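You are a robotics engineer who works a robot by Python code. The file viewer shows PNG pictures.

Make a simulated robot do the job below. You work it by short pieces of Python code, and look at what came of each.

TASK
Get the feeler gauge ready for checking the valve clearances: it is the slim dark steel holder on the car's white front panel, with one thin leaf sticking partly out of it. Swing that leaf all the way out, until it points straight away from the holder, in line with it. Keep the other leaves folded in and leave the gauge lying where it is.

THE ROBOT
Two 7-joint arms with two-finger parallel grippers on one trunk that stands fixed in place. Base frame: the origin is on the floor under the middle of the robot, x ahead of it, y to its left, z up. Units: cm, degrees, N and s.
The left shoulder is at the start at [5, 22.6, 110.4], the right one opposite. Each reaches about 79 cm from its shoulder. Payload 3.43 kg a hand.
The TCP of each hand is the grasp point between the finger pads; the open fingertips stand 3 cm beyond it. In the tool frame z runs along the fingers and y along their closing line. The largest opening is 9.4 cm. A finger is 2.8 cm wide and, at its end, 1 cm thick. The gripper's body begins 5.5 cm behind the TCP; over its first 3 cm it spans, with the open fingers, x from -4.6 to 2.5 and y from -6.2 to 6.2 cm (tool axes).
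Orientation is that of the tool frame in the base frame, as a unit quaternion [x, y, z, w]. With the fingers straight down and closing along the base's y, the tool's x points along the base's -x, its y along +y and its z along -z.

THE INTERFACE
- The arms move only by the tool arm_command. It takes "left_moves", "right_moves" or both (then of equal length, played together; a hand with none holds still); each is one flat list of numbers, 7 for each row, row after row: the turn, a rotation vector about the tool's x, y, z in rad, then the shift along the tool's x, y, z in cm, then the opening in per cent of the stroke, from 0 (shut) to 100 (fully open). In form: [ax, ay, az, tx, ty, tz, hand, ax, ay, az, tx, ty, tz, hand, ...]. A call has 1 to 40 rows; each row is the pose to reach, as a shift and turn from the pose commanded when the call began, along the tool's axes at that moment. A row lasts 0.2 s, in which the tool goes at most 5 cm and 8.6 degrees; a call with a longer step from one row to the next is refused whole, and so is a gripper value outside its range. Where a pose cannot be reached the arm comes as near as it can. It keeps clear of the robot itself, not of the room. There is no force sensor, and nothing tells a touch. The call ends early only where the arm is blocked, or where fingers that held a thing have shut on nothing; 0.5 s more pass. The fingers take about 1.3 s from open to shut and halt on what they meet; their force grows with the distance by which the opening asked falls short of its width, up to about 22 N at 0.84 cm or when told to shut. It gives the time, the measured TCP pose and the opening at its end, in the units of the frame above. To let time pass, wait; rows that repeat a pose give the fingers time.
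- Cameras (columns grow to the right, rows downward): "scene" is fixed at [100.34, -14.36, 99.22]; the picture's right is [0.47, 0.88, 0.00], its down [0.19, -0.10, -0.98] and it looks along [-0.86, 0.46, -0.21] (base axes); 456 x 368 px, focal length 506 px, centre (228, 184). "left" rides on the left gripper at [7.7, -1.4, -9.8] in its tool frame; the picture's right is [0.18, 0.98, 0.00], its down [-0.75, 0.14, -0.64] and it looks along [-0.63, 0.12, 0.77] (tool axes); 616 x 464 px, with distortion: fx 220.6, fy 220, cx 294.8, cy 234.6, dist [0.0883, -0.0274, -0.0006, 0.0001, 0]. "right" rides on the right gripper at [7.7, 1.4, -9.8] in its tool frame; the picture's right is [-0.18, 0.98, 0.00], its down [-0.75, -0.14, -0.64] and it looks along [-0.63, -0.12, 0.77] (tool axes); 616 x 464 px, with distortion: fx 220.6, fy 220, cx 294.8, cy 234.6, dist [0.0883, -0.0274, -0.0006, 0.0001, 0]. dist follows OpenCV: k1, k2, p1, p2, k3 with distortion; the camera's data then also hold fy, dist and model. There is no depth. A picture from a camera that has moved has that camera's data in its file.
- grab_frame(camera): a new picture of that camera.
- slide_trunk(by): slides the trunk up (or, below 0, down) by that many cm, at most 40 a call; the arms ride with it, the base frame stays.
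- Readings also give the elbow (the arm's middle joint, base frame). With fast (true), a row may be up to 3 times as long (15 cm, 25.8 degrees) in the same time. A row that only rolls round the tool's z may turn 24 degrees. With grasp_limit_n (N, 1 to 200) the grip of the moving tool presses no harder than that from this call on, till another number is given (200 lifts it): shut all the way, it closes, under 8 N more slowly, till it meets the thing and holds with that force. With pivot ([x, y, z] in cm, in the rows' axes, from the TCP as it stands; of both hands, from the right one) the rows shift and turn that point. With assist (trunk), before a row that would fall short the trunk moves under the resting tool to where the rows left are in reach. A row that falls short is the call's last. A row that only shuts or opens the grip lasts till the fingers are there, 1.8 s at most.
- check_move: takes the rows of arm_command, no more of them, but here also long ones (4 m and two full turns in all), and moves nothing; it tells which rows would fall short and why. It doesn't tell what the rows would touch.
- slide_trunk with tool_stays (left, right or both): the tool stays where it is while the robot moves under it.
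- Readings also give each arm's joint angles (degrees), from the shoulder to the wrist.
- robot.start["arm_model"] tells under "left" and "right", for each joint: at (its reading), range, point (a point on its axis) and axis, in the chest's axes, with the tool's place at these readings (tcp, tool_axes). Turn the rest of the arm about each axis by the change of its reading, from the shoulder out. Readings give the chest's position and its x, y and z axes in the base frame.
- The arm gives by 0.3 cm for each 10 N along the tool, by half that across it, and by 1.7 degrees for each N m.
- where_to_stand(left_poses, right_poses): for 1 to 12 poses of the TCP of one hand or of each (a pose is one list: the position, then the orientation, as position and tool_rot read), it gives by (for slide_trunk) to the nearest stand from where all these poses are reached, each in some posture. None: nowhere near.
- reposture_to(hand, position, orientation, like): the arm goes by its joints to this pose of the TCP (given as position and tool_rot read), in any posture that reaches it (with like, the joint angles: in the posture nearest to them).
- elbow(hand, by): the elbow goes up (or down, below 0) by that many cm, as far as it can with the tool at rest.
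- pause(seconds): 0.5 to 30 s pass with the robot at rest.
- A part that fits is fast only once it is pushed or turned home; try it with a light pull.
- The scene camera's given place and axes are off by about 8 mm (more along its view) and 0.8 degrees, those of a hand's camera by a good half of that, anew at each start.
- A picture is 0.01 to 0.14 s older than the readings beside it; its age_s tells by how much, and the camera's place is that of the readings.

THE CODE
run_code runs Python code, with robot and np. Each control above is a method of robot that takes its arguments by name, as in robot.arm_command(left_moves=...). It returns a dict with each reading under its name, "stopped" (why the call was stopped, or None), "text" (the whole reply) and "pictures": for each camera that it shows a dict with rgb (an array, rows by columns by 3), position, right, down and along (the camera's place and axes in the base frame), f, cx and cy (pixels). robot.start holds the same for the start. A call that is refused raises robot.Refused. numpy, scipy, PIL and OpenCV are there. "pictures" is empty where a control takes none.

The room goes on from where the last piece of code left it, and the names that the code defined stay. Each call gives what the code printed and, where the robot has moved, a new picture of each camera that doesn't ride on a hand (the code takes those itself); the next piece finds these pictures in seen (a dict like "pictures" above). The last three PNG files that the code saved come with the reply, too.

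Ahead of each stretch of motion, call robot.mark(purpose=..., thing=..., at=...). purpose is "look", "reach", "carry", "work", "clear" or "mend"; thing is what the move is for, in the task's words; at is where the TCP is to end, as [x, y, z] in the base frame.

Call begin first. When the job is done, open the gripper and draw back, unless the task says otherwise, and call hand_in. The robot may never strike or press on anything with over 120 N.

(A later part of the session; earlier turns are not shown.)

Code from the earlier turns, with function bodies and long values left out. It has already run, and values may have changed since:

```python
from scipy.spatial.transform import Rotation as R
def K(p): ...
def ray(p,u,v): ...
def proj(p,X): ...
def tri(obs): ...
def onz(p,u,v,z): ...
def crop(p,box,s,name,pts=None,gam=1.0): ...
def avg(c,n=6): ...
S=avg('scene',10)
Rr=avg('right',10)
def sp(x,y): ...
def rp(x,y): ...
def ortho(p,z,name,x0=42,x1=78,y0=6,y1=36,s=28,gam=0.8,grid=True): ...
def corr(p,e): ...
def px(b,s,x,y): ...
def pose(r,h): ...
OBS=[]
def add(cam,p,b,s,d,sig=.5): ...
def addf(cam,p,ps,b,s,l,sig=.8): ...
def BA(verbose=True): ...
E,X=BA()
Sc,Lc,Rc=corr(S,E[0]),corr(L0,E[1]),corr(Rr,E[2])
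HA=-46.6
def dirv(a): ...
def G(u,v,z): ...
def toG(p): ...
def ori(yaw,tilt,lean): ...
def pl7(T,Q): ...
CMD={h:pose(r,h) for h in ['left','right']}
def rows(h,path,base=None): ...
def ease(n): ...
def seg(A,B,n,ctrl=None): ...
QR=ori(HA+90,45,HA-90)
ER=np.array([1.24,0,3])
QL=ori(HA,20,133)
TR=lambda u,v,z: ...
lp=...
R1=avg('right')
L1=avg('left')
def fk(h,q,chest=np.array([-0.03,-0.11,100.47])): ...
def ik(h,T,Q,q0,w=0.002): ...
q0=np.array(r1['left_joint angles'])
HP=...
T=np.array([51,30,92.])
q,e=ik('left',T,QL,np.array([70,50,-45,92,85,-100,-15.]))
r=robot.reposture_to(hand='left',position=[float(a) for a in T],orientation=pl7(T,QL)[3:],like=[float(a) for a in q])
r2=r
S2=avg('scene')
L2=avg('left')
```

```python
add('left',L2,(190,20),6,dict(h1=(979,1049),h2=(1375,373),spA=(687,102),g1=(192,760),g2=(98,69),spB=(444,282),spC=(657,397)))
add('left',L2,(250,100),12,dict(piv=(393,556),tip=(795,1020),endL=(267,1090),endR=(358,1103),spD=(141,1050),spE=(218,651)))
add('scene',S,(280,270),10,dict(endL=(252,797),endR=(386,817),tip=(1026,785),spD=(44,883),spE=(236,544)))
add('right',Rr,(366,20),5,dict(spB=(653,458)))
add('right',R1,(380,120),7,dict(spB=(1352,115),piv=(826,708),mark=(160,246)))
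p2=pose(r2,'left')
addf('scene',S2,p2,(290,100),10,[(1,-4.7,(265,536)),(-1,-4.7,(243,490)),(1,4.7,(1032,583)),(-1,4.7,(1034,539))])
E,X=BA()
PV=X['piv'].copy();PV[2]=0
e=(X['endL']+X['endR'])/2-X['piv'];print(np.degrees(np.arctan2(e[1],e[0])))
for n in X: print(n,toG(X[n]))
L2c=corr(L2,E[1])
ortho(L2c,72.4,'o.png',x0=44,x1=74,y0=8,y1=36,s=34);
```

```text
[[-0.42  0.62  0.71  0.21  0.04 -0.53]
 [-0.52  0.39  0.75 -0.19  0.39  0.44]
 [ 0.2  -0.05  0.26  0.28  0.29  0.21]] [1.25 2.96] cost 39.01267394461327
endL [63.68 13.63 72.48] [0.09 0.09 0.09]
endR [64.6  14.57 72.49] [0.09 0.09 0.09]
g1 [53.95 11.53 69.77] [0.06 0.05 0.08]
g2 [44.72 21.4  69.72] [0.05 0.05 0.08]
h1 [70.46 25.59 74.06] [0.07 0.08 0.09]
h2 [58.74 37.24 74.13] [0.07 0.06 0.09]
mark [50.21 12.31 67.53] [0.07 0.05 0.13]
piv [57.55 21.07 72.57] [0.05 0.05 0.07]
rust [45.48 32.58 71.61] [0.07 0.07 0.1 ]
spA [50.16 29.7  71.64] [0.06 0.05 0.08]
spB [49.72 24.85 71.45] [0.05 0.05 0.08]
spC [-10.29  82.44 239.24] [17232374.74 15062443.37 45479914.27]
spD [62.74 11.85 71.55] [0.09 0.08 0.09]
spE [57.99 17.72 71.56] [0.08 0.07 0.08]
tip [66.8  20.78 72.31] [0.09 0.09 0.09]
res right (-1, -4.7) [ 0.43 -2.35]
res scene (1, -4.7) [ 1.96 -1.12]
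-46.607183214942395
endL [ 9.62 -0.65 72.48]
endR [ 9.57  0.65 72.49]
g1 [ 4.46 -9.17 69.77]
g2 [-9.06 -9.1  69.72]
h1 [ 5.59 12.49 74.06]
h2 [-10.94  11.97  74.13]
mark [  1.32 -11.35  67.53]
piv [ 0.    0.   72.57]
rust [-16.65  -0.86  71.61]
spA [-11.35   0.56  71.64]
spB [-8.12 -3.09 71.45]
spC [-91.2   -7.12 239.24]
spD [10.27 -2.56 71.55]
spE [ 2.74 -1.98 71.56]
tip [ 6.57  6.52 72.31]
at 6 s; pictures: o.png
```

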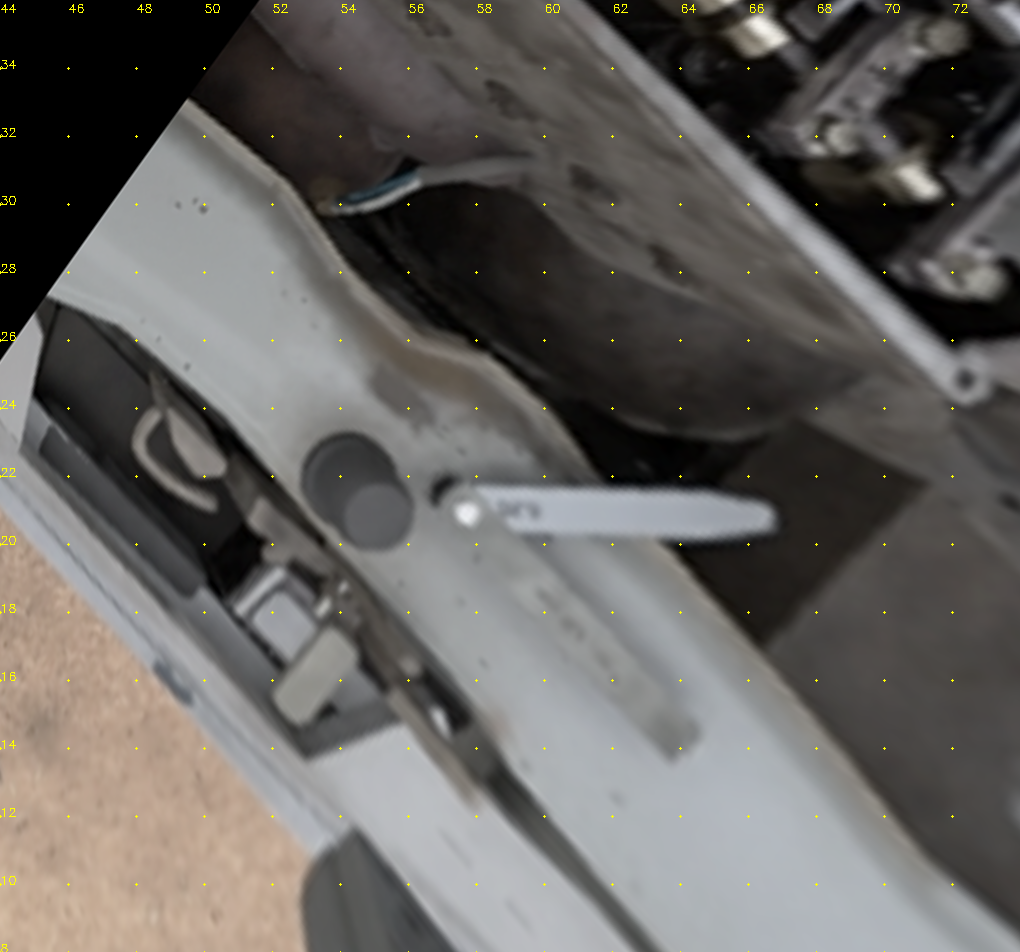

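```python
OBS[:]=[o for o in OBS if o[2]!='spC']
QA=ori(HA,22,120);QB=ori(HA,12,133)
EL=np.array([1.25,0,3])
TL=lambda u,v,z,Q=QA:G(u,v,z)-Q@EL   # middle of the lowest fingertip edge
CMD['right']=pose(r2,'right')
n=14
pr_=seg((*CMD['right'],100),(TR(6.2,-.05,73.8),QR,32),n,ctrl=TR(6.2,-2,82))
pl_=seg((*CMD['left'],100),(TL(6.5,3.9,75.0),QA,0),n,ctrl=TL(5,6,86))
pr_=[(T,Q,max(32,100-68*(i+1)/8)) for i,(T,Q,g) in enumerate(pr_)]
pl_=[(T,Q,max(0,100-100*(i+1)/8)) for i,(T,Q,g) in enumerate(pl_)]
for a,b in zip(pr_,pl_): print(toG(a[0]+a[1]@ER),round(a[2]),toG(b[0]+b[1]@EL),round(b[2]))
ex_l=[(TL(6.5,3.9,71.9),QA,0),(TL(4,4.5,71.9),QA,0),(TL(.7,6,71.9),QA,0),(TL(-4,6,71.9,QB),QB,0),(TL(-6.5,1.7,71.9,QB),QB,0)]
ex_r=[(TR(6.2,0,72),QR,32)]*5
print(robot.check_move(left_moves=rows('left',pl_+ex_l),right_moves=rows('right',pr_+ex_r))['text'])
print(ik('left',*ex_l[0][:2],np.array(r2['left_joint angles'])),ik('right',*ex_r[0][:2],np.array(r2['right_joint angles'])))
```

```text
[  6.48 -21.6   80.18] 92 [-9.78  1.77 88.5 ] 88
[  6.44 -19.49  80.27] 83 [-8.09  2.24 88.12] 75
[  6.4  -17.11  80.3 ] 74 [-6.19  2.76 87.61] 62
[  6.36 -14.59  80.24] 66 [-4.2   3.27 86.93] 50
[  6.32 -12.07  80.05] 58 [-2.23  3.72 86.09] 38
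[ 6.29 -9.66 79.71] 49 [-0.36  4.1  85.09] 25
[ 6.26 -7.45 79.23] 40 [ 1.32  4.39 83.93] 12
[ 6.24 -5.51 78.6 ] 32 [ 2.78  4.56 82.64] 0
[ 6.22 -3.87 77.85] 32 [ 3.97  4.61 81.26] 0
[ 6.21 -2.56 77.  ] 32 [ 4.9   4.57 79.84] 0
[ 6.21 -1.55 76.11] 32 [ 5.59  4.45 78.43] 0
[ 6.2  -0.83 75.24] 32 [ 6.05  4.27 77.1 ] 0
[ 6.2  -0.35 74.45] 32 [ 6.34  4.08 75.93] 0
[ 6.2  -0.05 73.8 ] 32 [ 6.5  3.9 75. ] 0
every row is in reach
(array([ 70.01,  20.04, -53.63,  42.51,  71.61, -78.83, -32.52]), np.float64(0.002424724993432709)) (array([ 70.61,  -7.38, -80.11,  49.76,  54.31, -43.19,  18.71]), np.float64(0.0021389148062900916))
at 6 s; pictures: scene
```

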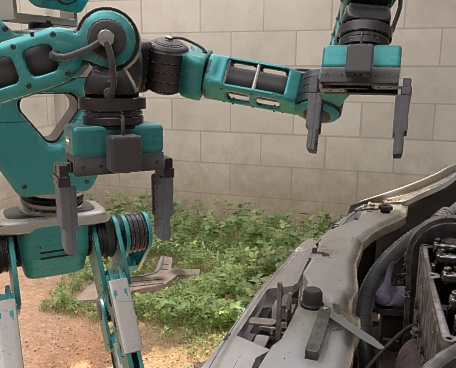

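```python
def go(left=None,right=None,**k):
    a={}
    if left: a['left_moves']=rows('left',left)
    if right: a['right_moves']=rows('right',right)
    r=robot.arm_command(**a,**k)
    for h,p in (('left',left),('right',right)):
        if p: CMD[h]=p[-1][:2] if not r['stopped'] else pose(r,h)
    print(r['text'])
    for h,e in (('left',EL),('right',ER)):
        T,Q=pose(r,h);print(h,'edge',toG(T+Q@e),'cmd',toG(CMD[h][0]+CMD[h][1]@e),'rot err',np.degrees(R.from_matrix(CMD[h][1].T@Q).as_rotvec()))
    return r
robot.mark(purpose='reach',thing='feeler gauge holder (right hand) and its leaf (left hand)',at=[float(a) for a in pr_[-1][0]])
r3=go(pl_,pr_)
S3=avg('scene');L3=avg('left');R3=avg('right')
crop(S3,(220,180,420,368),6,'s.png',gam=.8);crop(L3,(0,0,616,464),2,'l.png');crop(R3,(0,0,616,464),2,'r.png')
```

```text
clock: 8.9
left_position: [65.14, 19.18, 78.09]
left_tool_rot: [0.386, 0.902, -0.115, 0.154]
left_gripper_width: 0.01
left_joint angles: [71.8, 20.0, -50.9, 44.1, 70.0, -82.6, -30.9]
left_elbow: [33.16, 31.35, 92.41]
right_position: [60.79, 15.56, 76.94]
right_tool_rot: [-0.341, 0.858, 0.139, 0.358]
right_gripper_width: 2.97
right_joint angles: [72.0, -6.0, -79.2, 53.2, 53.7, -45.7, 20.3]
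right_elbow: [33.74, -17.39, 91.62]
left joints allow a turn about the tool's z of: [140.0, -210.0]
right joints allow a turn about the tool's z of: [170.0, -200.0]
trunk travel left (down, up): [-3.2, 23.5]
chest position: [0.03, -0.05, 100.48]
chest axes: [[1.0, 0.0, 0.0], [0.0, 1.0, 0.0], [0.0, 0.0, 1.0]]
left edge [ 6.53  3.93 74.85] cmd [ 6.5  3.9 75. ] rot err [ 0.01 -0.17 -0.26]
right edge [ 6.25 -0.18 73.95] cmd [ 6.2  -0.05 73.8 ] rot err [ 0.36 -0.17 -0.1 ]
at 9 s; pictures: scene, s.png, l.png, r.png
```

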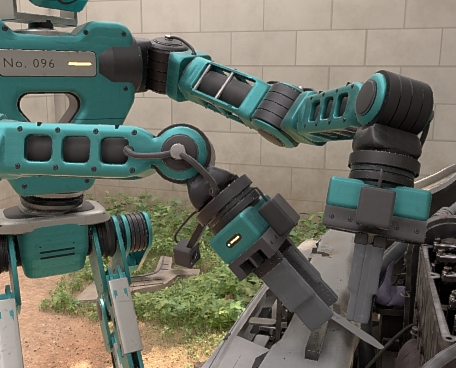

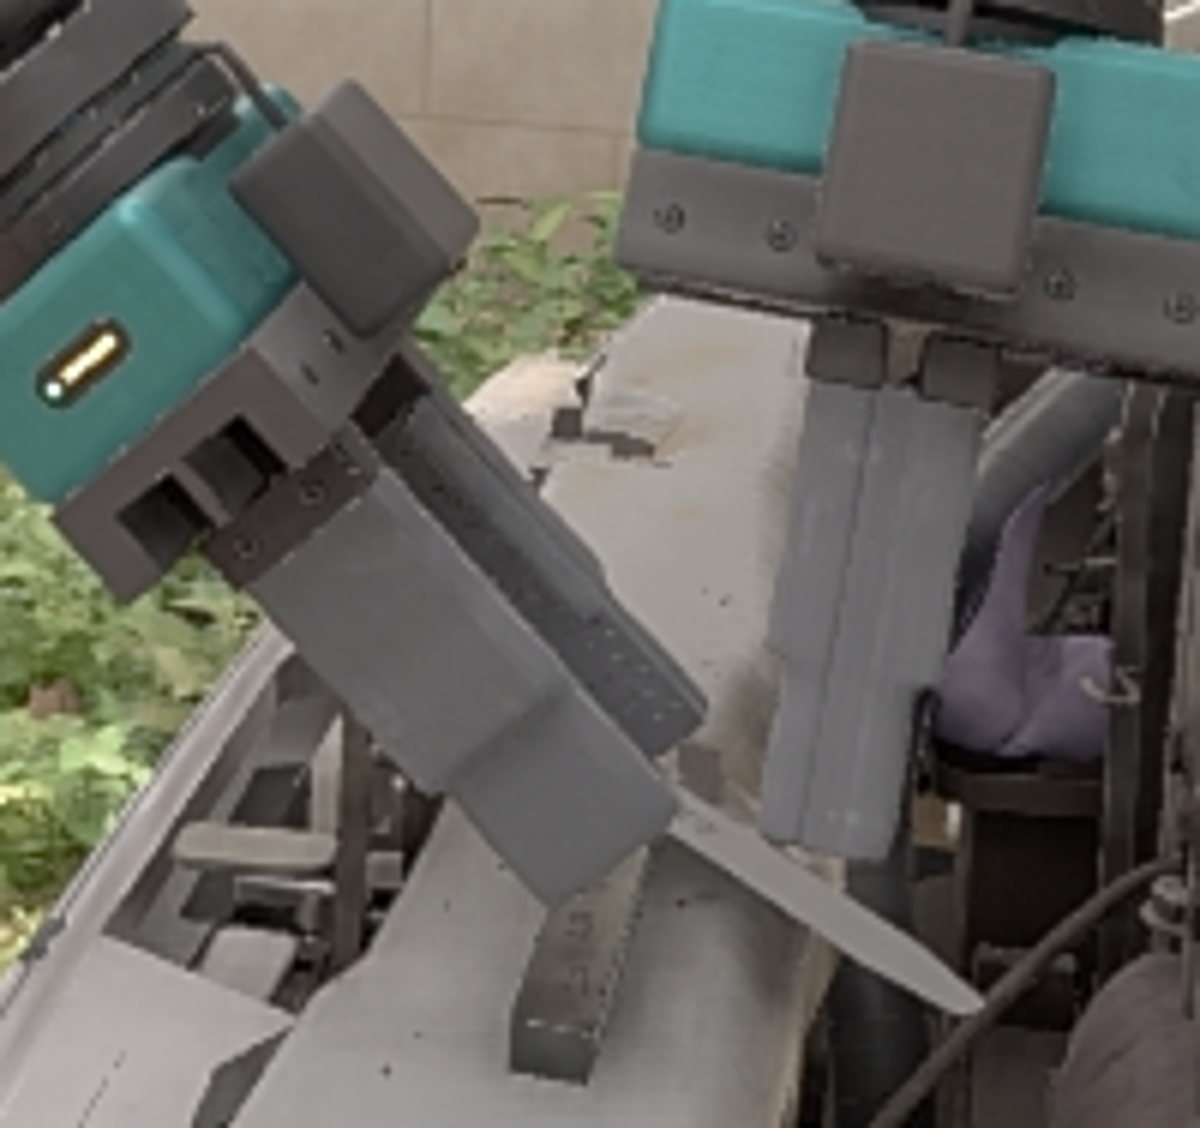

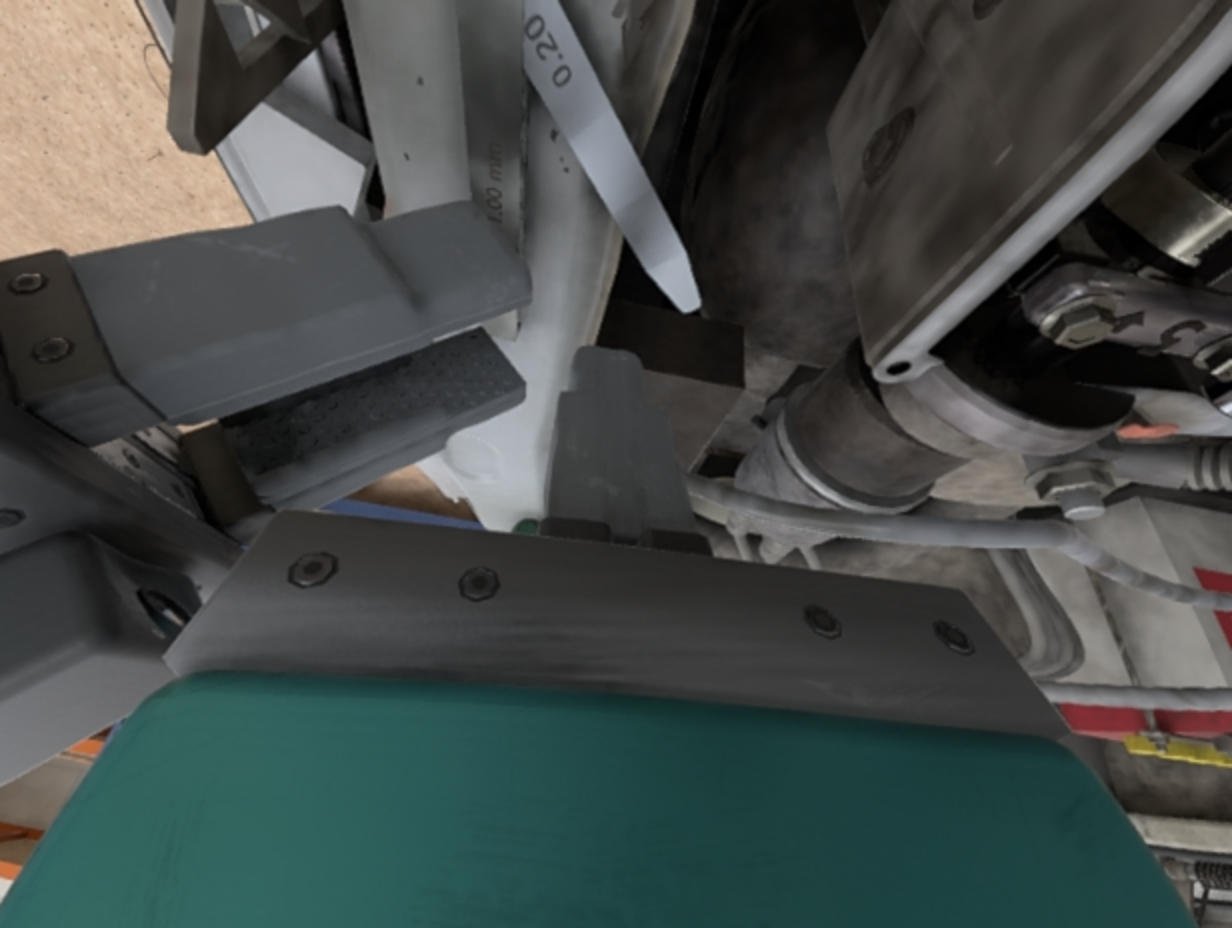

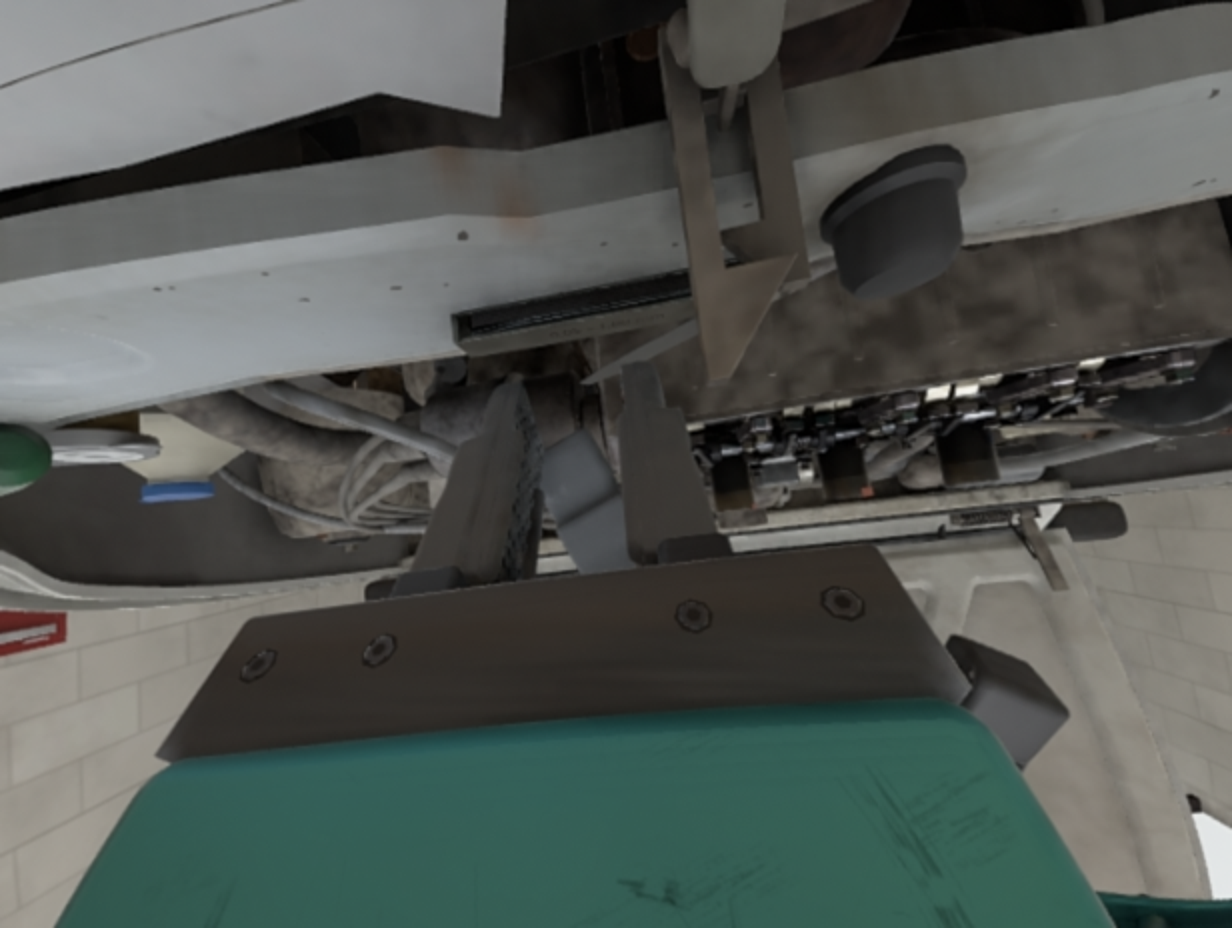

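```python
def modelpts(r,ang=44.8):
    pts=[X[n] for n in ('piv','endL','endR','spD','spE','spA','spB','h1')]
    a=np.radians(ang);pts.append(G(9.26*np.cos(a),9.26*np.sin(a),72.31))
    for h in ('left','right'):
        T,Q=pose(r,h);w=r[h+'_gripper_width']/2
        pts+=[T+Q@np.array([sx*1.25,sy*(w+d),2.97]) for sx in(-1,1) for sy in(-1,1) for d in (0,.9)]
    return np.array(pts)
M=modelpts(r3)
crop(S3,(280,280,400,368),10,'s.png',pts=proj(corr(S3,E[0]),M),gam=.8)
crop(L3,(180,10,380,220),6,'l.png',pts=proj(corr(L3,E[1]),M),gam=.8)
crop(R3,(185,110,425,240),6,'r.png',pts=proj(corr(R3,E[2]),M),gam=.6)
```

```text
at 9 s; pictures: s.png, l.png, r.png
```

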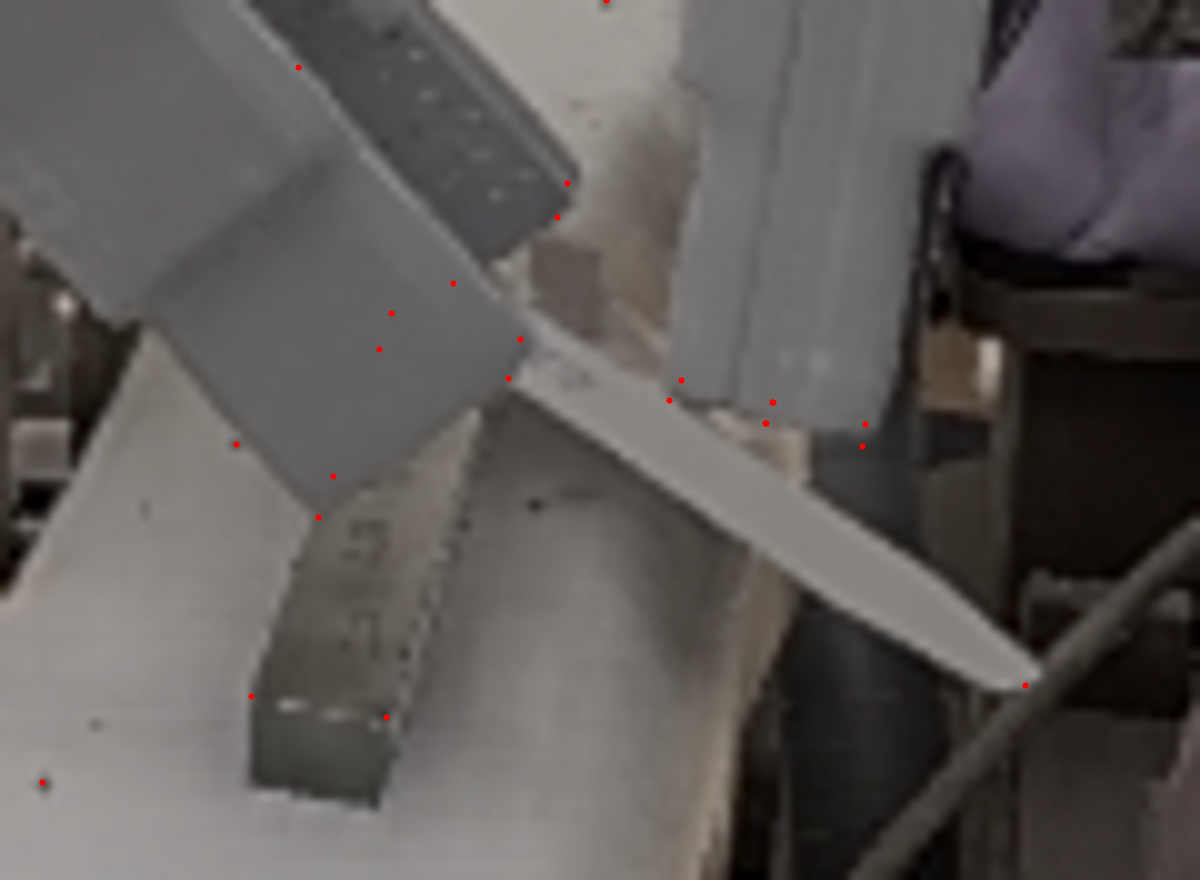

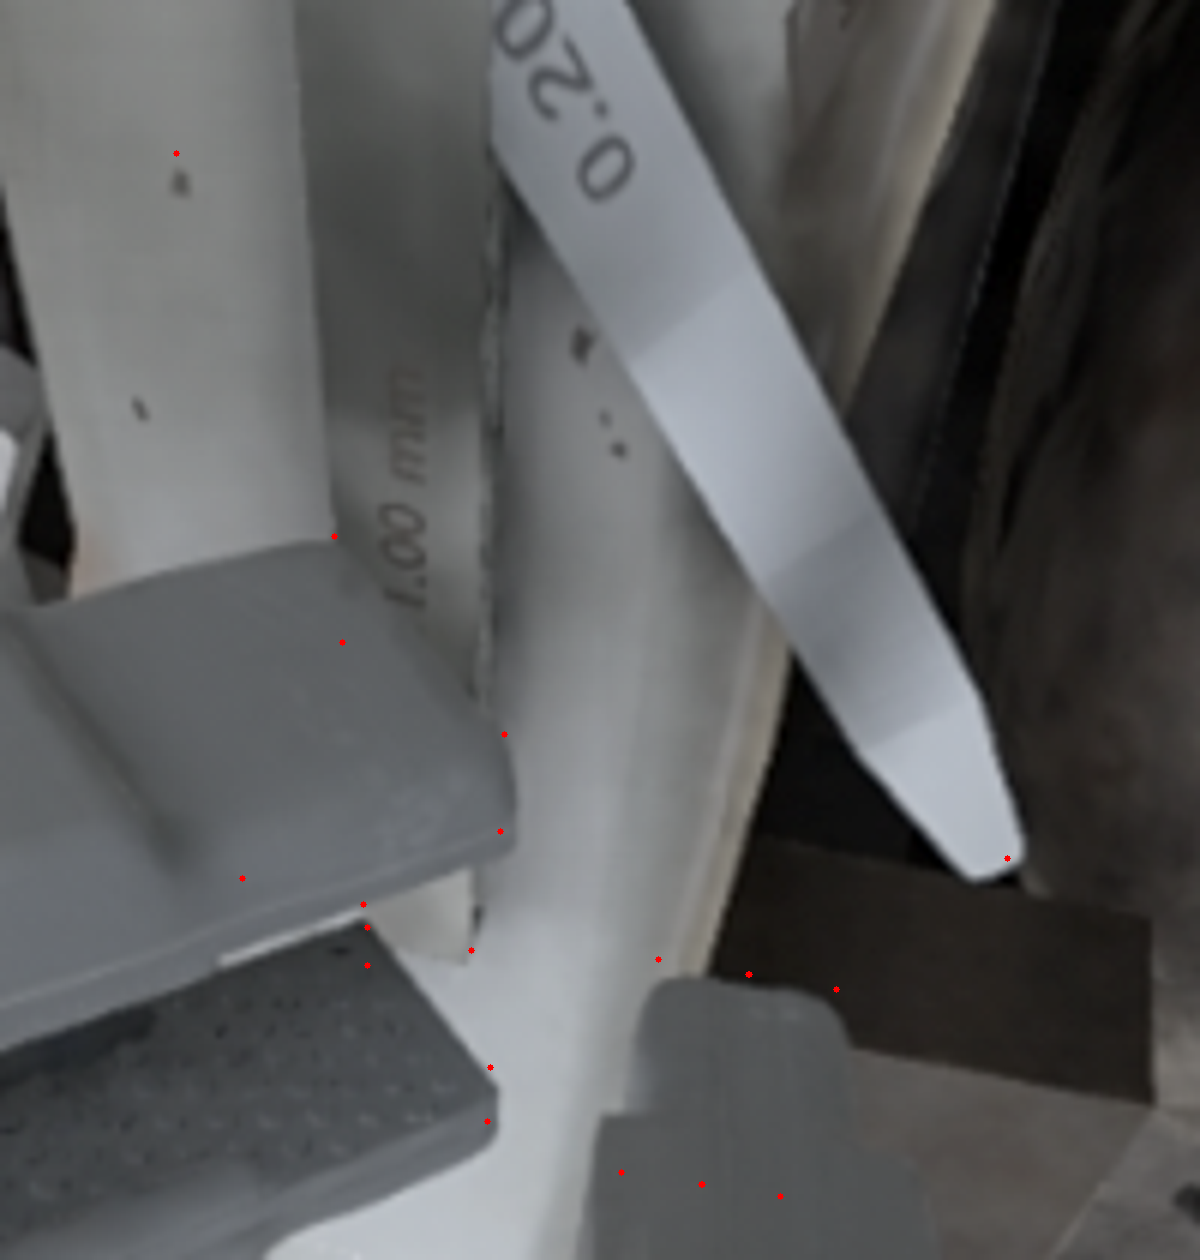

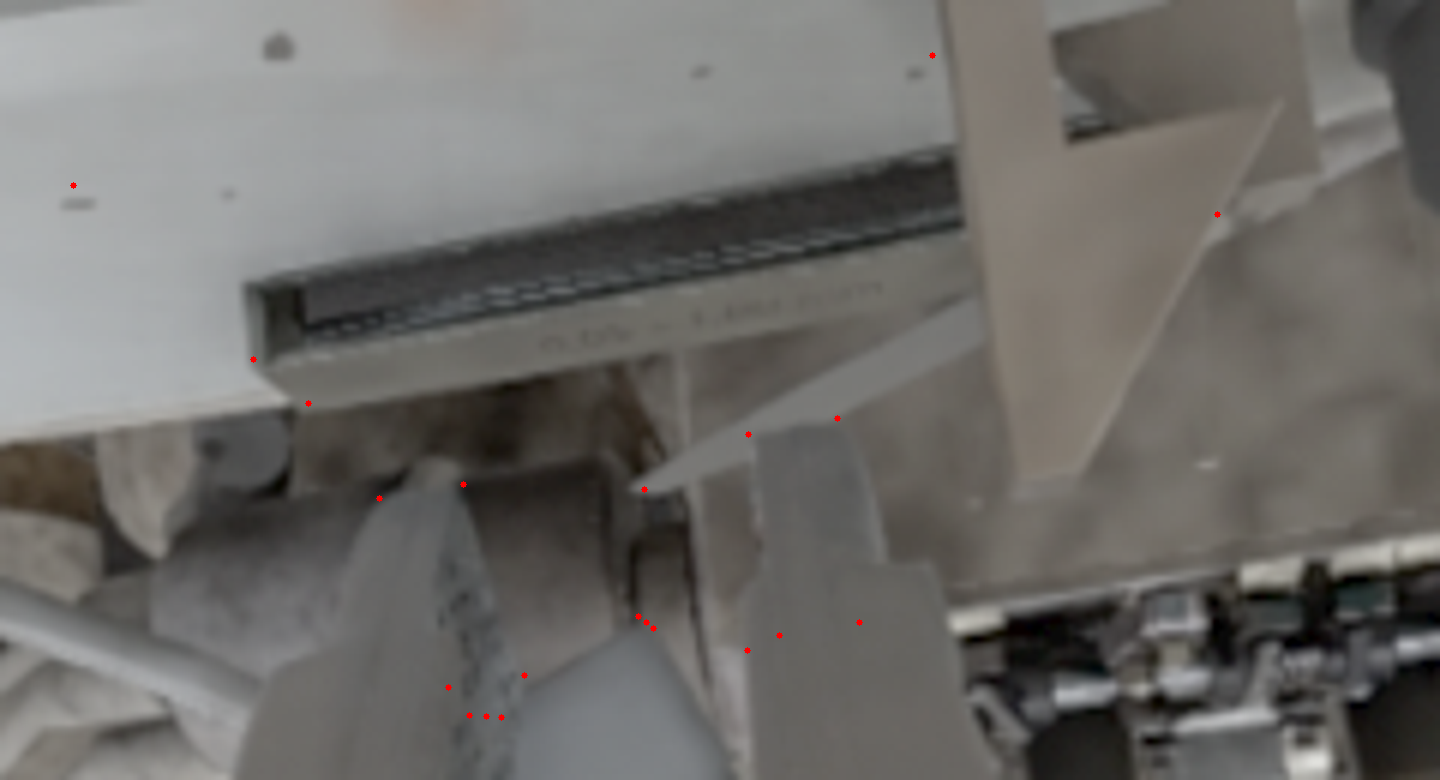

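```python
QS=ori(HA,16,133)
n=6
pr_=seg((*CMD['right'],32),(TR(6.2,.15,72.0),QR,32),n,ctrl=TR(6.2,.03,72.4))
pl_=seg((*CMD['left'],0),(TL(6.4,3.9,71.85,QS),QS,0),n)
c=robot.check_move(left_moves=rows('left',pl_),right_moves=rows('right',pr_))['text'];print(c)
if 'every row' in c:
    robot.mark(purpose='work',thing='feeler gauge holder: hold it down where it lies',at=[float(a) for a in pr_[-1][0]])
    r4=go(pl_,pr_)
    S4=avg('scene');L4=avg('left');R4=avg('right')
    M=modelpts(r4)
    crop(S4,(240,210,410,368),7,'s.png',pts=proj(corr(S4,E[0]),M),gam=.8)
    crop(L4,(160,0,400,240),5,'l.png',pts=proj(corr(L4,E[1]),M),gam=.8)
    crop(R4,(185,120,425,250),6,'r.png',pts=proj(corr(R4,E[2]),M),gam=.6)
```

```text
every row is in reach
clock: 10.7
left_position: [65.0, 18.81, 75.11]
left_tool_rot: [0.392, 0.909, -0.054, 0.129]
left_gripper_width: 0.01
left_joint angles: [70.4, 18.3, -55.1, 44.5, 64.2, -81.0, -28.0]
left_elbow: [33.06, 30.52, 91.78]
right_position: [61.01, 15.66, 75.53]
right_tool_rot: [-0.341, 0.857, 0.142, 0.36]
right_gripper_width: 2.97
right_joint angles: [70.6, -7.1, -79.2, 50.3, 53.5, -43.6, 18.8]
right_elbow: [33.23, -16.69, 91.01]
left joints allow a turn about the tool's z of: [140.0, -210.0]
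right joints allow a turn about the tool's z of: [170.0, -200.0]
trunk travel left (down, up): [-3.2, 23.5]
chest position: [-0.02, -0.07, 100.48]
chest axes: [[1.0, 0.0, 0.0007], [0.0, 1.0, 0.0003], [-0.0007, -0.0003, 1.0]]
left edge [ 6.39  3.87 71.88] cmd [ 6.4   3.9  71.85] rot err [-0.26 -0.08  0.09]
right edge [ 6.32  0.07 72.54] cmd [ 6.2   0.15 72.  ] rot err [ 0.13 -0.52 -0.05]
at 11 s; pictures: scene, s.png, l.png, r.png
```

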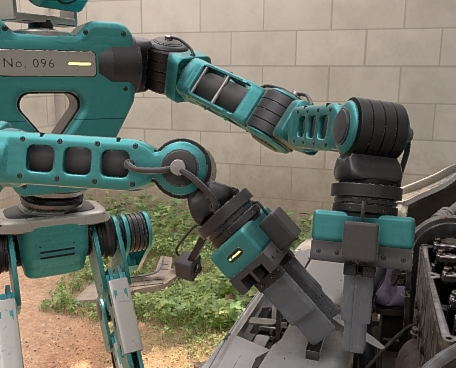

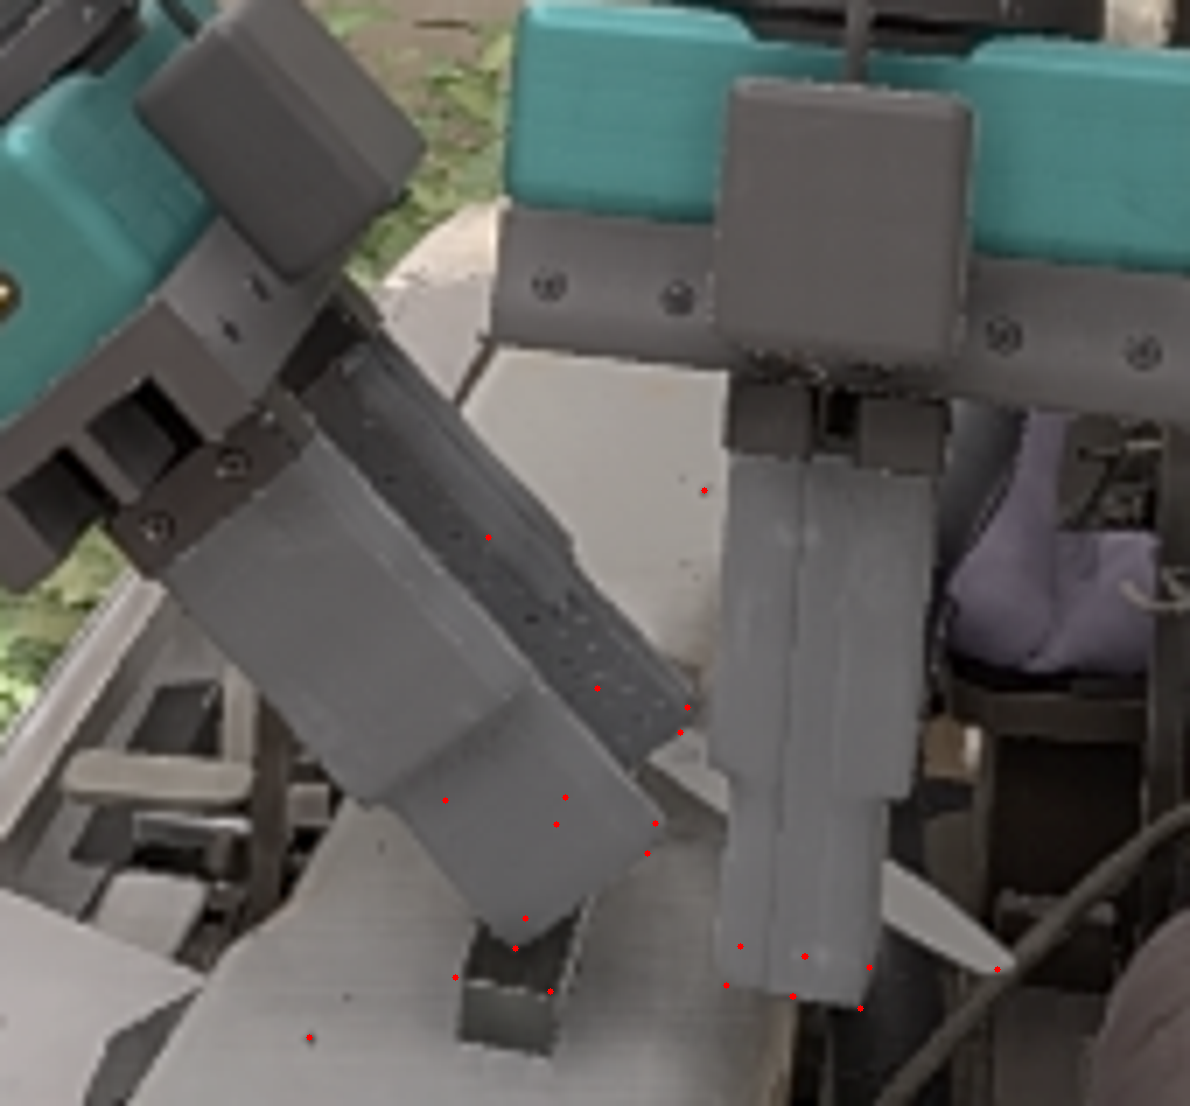

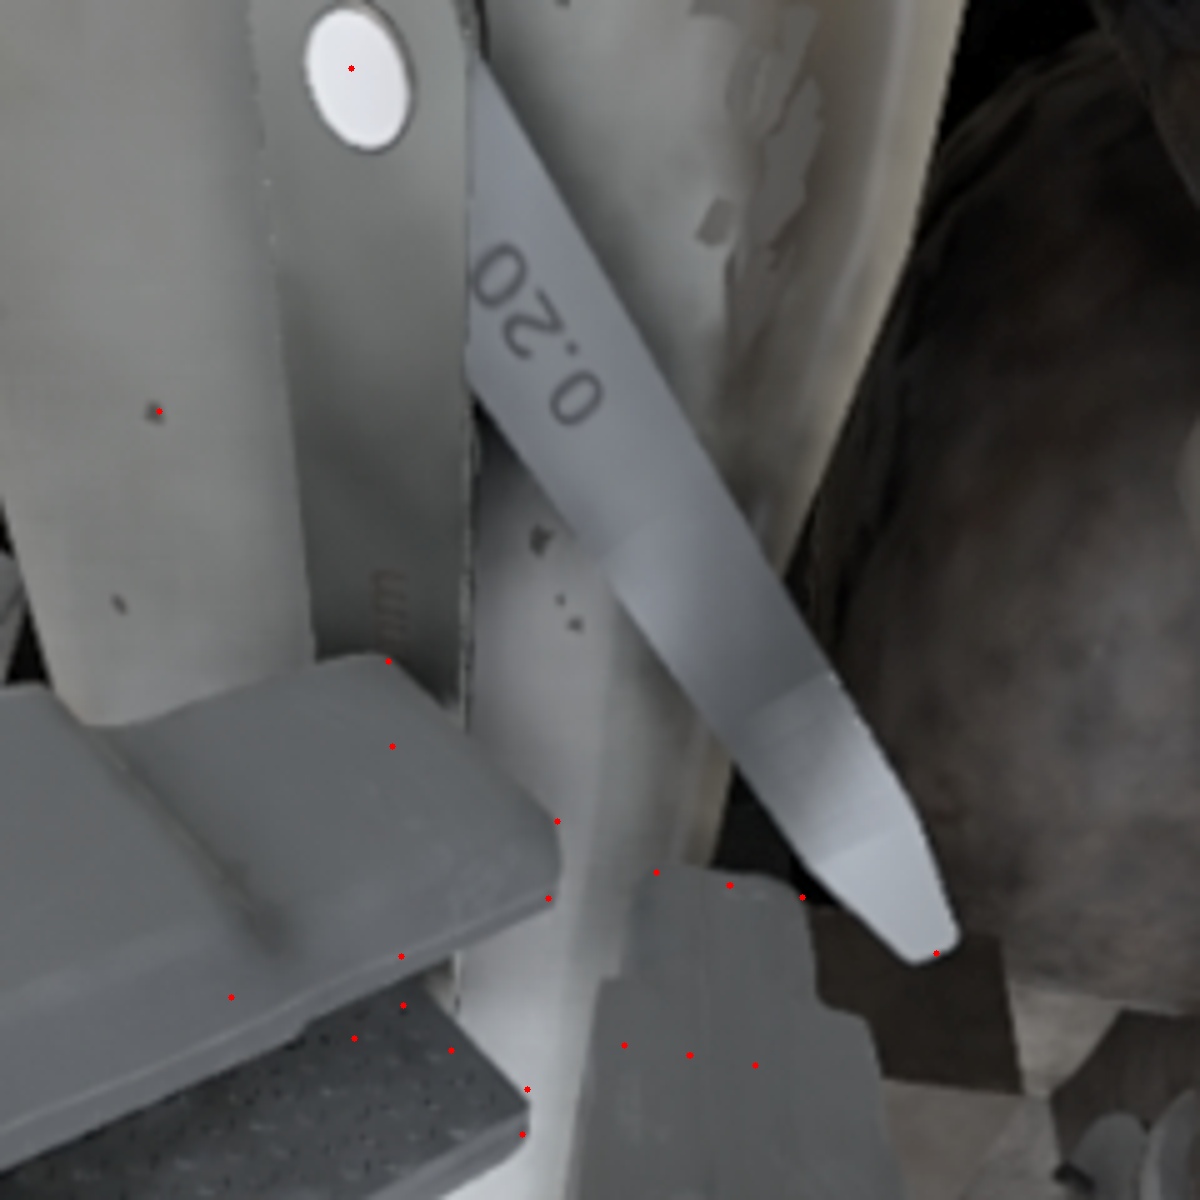

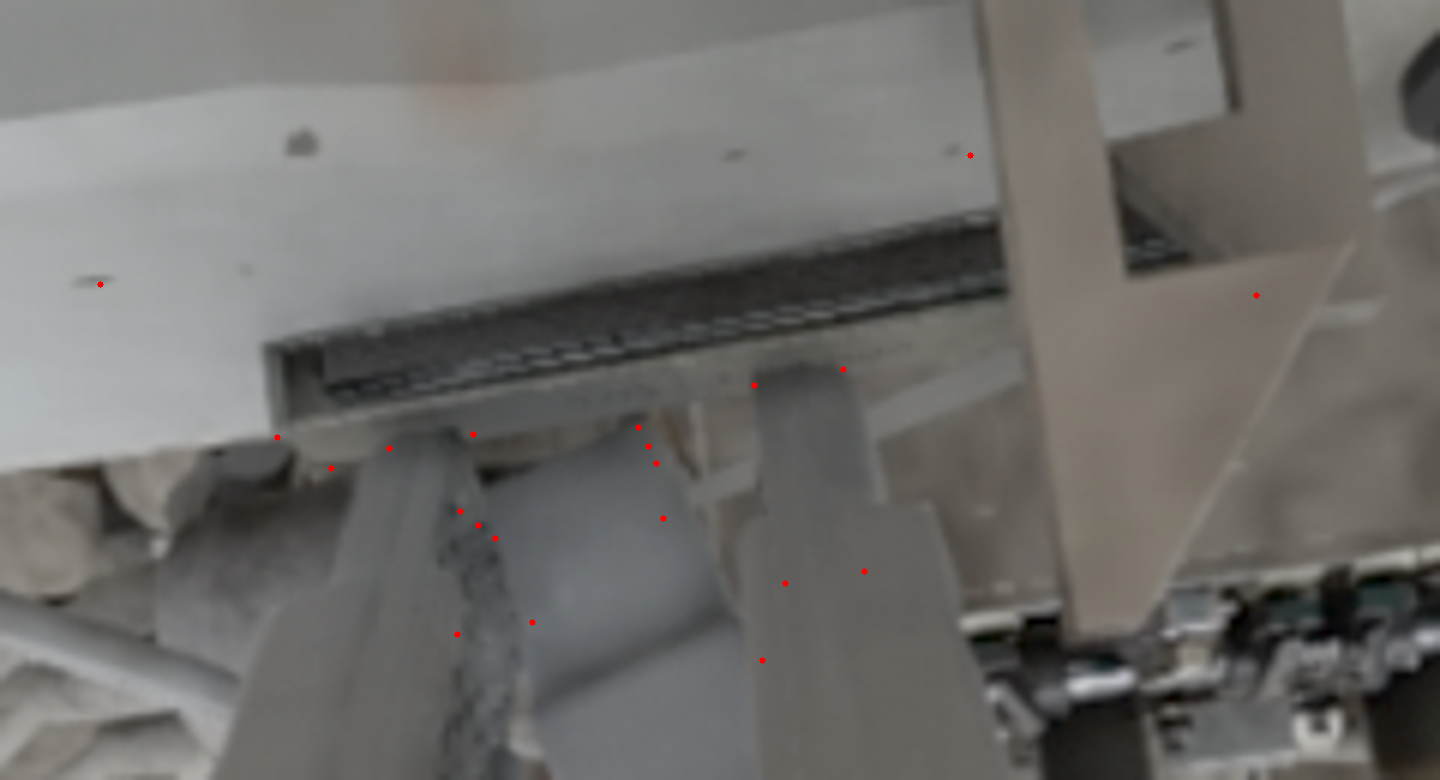

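```python
def leafpt(th,r,off=-.65):
    a=np.radians(th);return np.array([r*np.cos(a)-off*np.sin(a),r*np.sin(a)+off*np.cos(a)])
def Qth(th):
    ks=[45,65,90,125];vs=np.array([t*dirv(l) for t,l in [(16,133),(12,152),(7,178),(0,180)]])
    v=np.array([np.interp(th,ks,vs[:,i]) for i in range(2)])
    return ori(HA,np.linalg.norm(v),np.degrees(np.arctan2(v[1],v[0])))
def sweep(th,z=71.8,off=-.65):
    Q=Qth(th)
    c,r=(np.array([1.2,.9,2.5]),7.2) if th<=90 else (np.array([1.2,-.9,2.5]),5.4)
    T=G(*leafpt(th,r,off),0)-Q@c
    T[2]=z-(Q@EL)[2]
    return (T,Q,0)
print(toG(CMD['left'][0]+CMD['left'][1]@[1.2,.9,2.5]),leafpt(45,7.2))
ths=[43.5,45.5,48,51,54.5,58.5,62.5,66.5,70.5,74.5,78.5,82.5,86.5,90]
pl_=[sweep(t) for t in ths]
c=robot.check_move(left_moves=rows('left',pl_+[sweep(t) for t in range(95,181,5)]))['text'];print(c)
if 'every row' in c:
    robot.mark(purpose='work',thing='thin leaf of the feeler gauge: swing it out',at=[float(a) for a in pl_[-1][0]])
    r5=go(pl_)
    S5=avg('scene');L5=avg('left');R5=avg('right')
    M=modelpts(r5,90)
    crop(S5,(250,210,420,368),7,'s.png',pts=proj(corr(S5,E[0]),M),gam=.8)
    crop(L5,(120,60,400,280),5,'l.png',pts=proj(corr(L5,E[1]),M),gam=.8)
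    crop(R5,(185,120,425,250),6,'r.png',pts=proj(corr(R5,E[2]),M),gam=.6)
```

```text
[ 6.31  4.8  72.34] [5.55 4.63]
every row is in reach
clock: 14.0
left_position: [63.1, 24.09, 74.87]
left_tool_rot: [0.393, 0.918, 0.022, 0.056]
left_gripper_width: 0.01
left_joint angles: [72.2, 22.6, -61.6, 47.5, 61.5, -87.4, -26.6]
left_elbow: [32.54, 32.61, 92.46]
right_position: [61.01, 15.67, 75.53]
right_tool_rot: [-0.341, 0.857, 0.142, 0.36]
right_gripper_width: 2.97
right_joint angles: [70.6, -7.1, -79.2, 50.3, 53.5, -43.6, 18.8]
right_elbow: [33.23, -16.69, 91.01]
left joints allow a turn about the tool's z of: [140.0, -210.0]
trunk travel left (down, up): [-3.2, 23.5]
chest position: [-0.02, -0.06, 100.48]
chest axes: [[1.0, 0.0, 0.0007], [0.0, 1.0, 0.0002], [-0.0007, -0.0002, 1.0]]
left edge [ 0.63  6.36 71.78] cmd [ 0.65  6.35 71.8 ] rot err [ 0.05  0.1  -0.25]
right edge [ 6.31  0.07 72.54] cmd [ 6.2   0.15 72.  ] rot err [ 0.13 -0.52 -0.05]
at 14 s; pictures: scene, s.png, l.png, r.png
```

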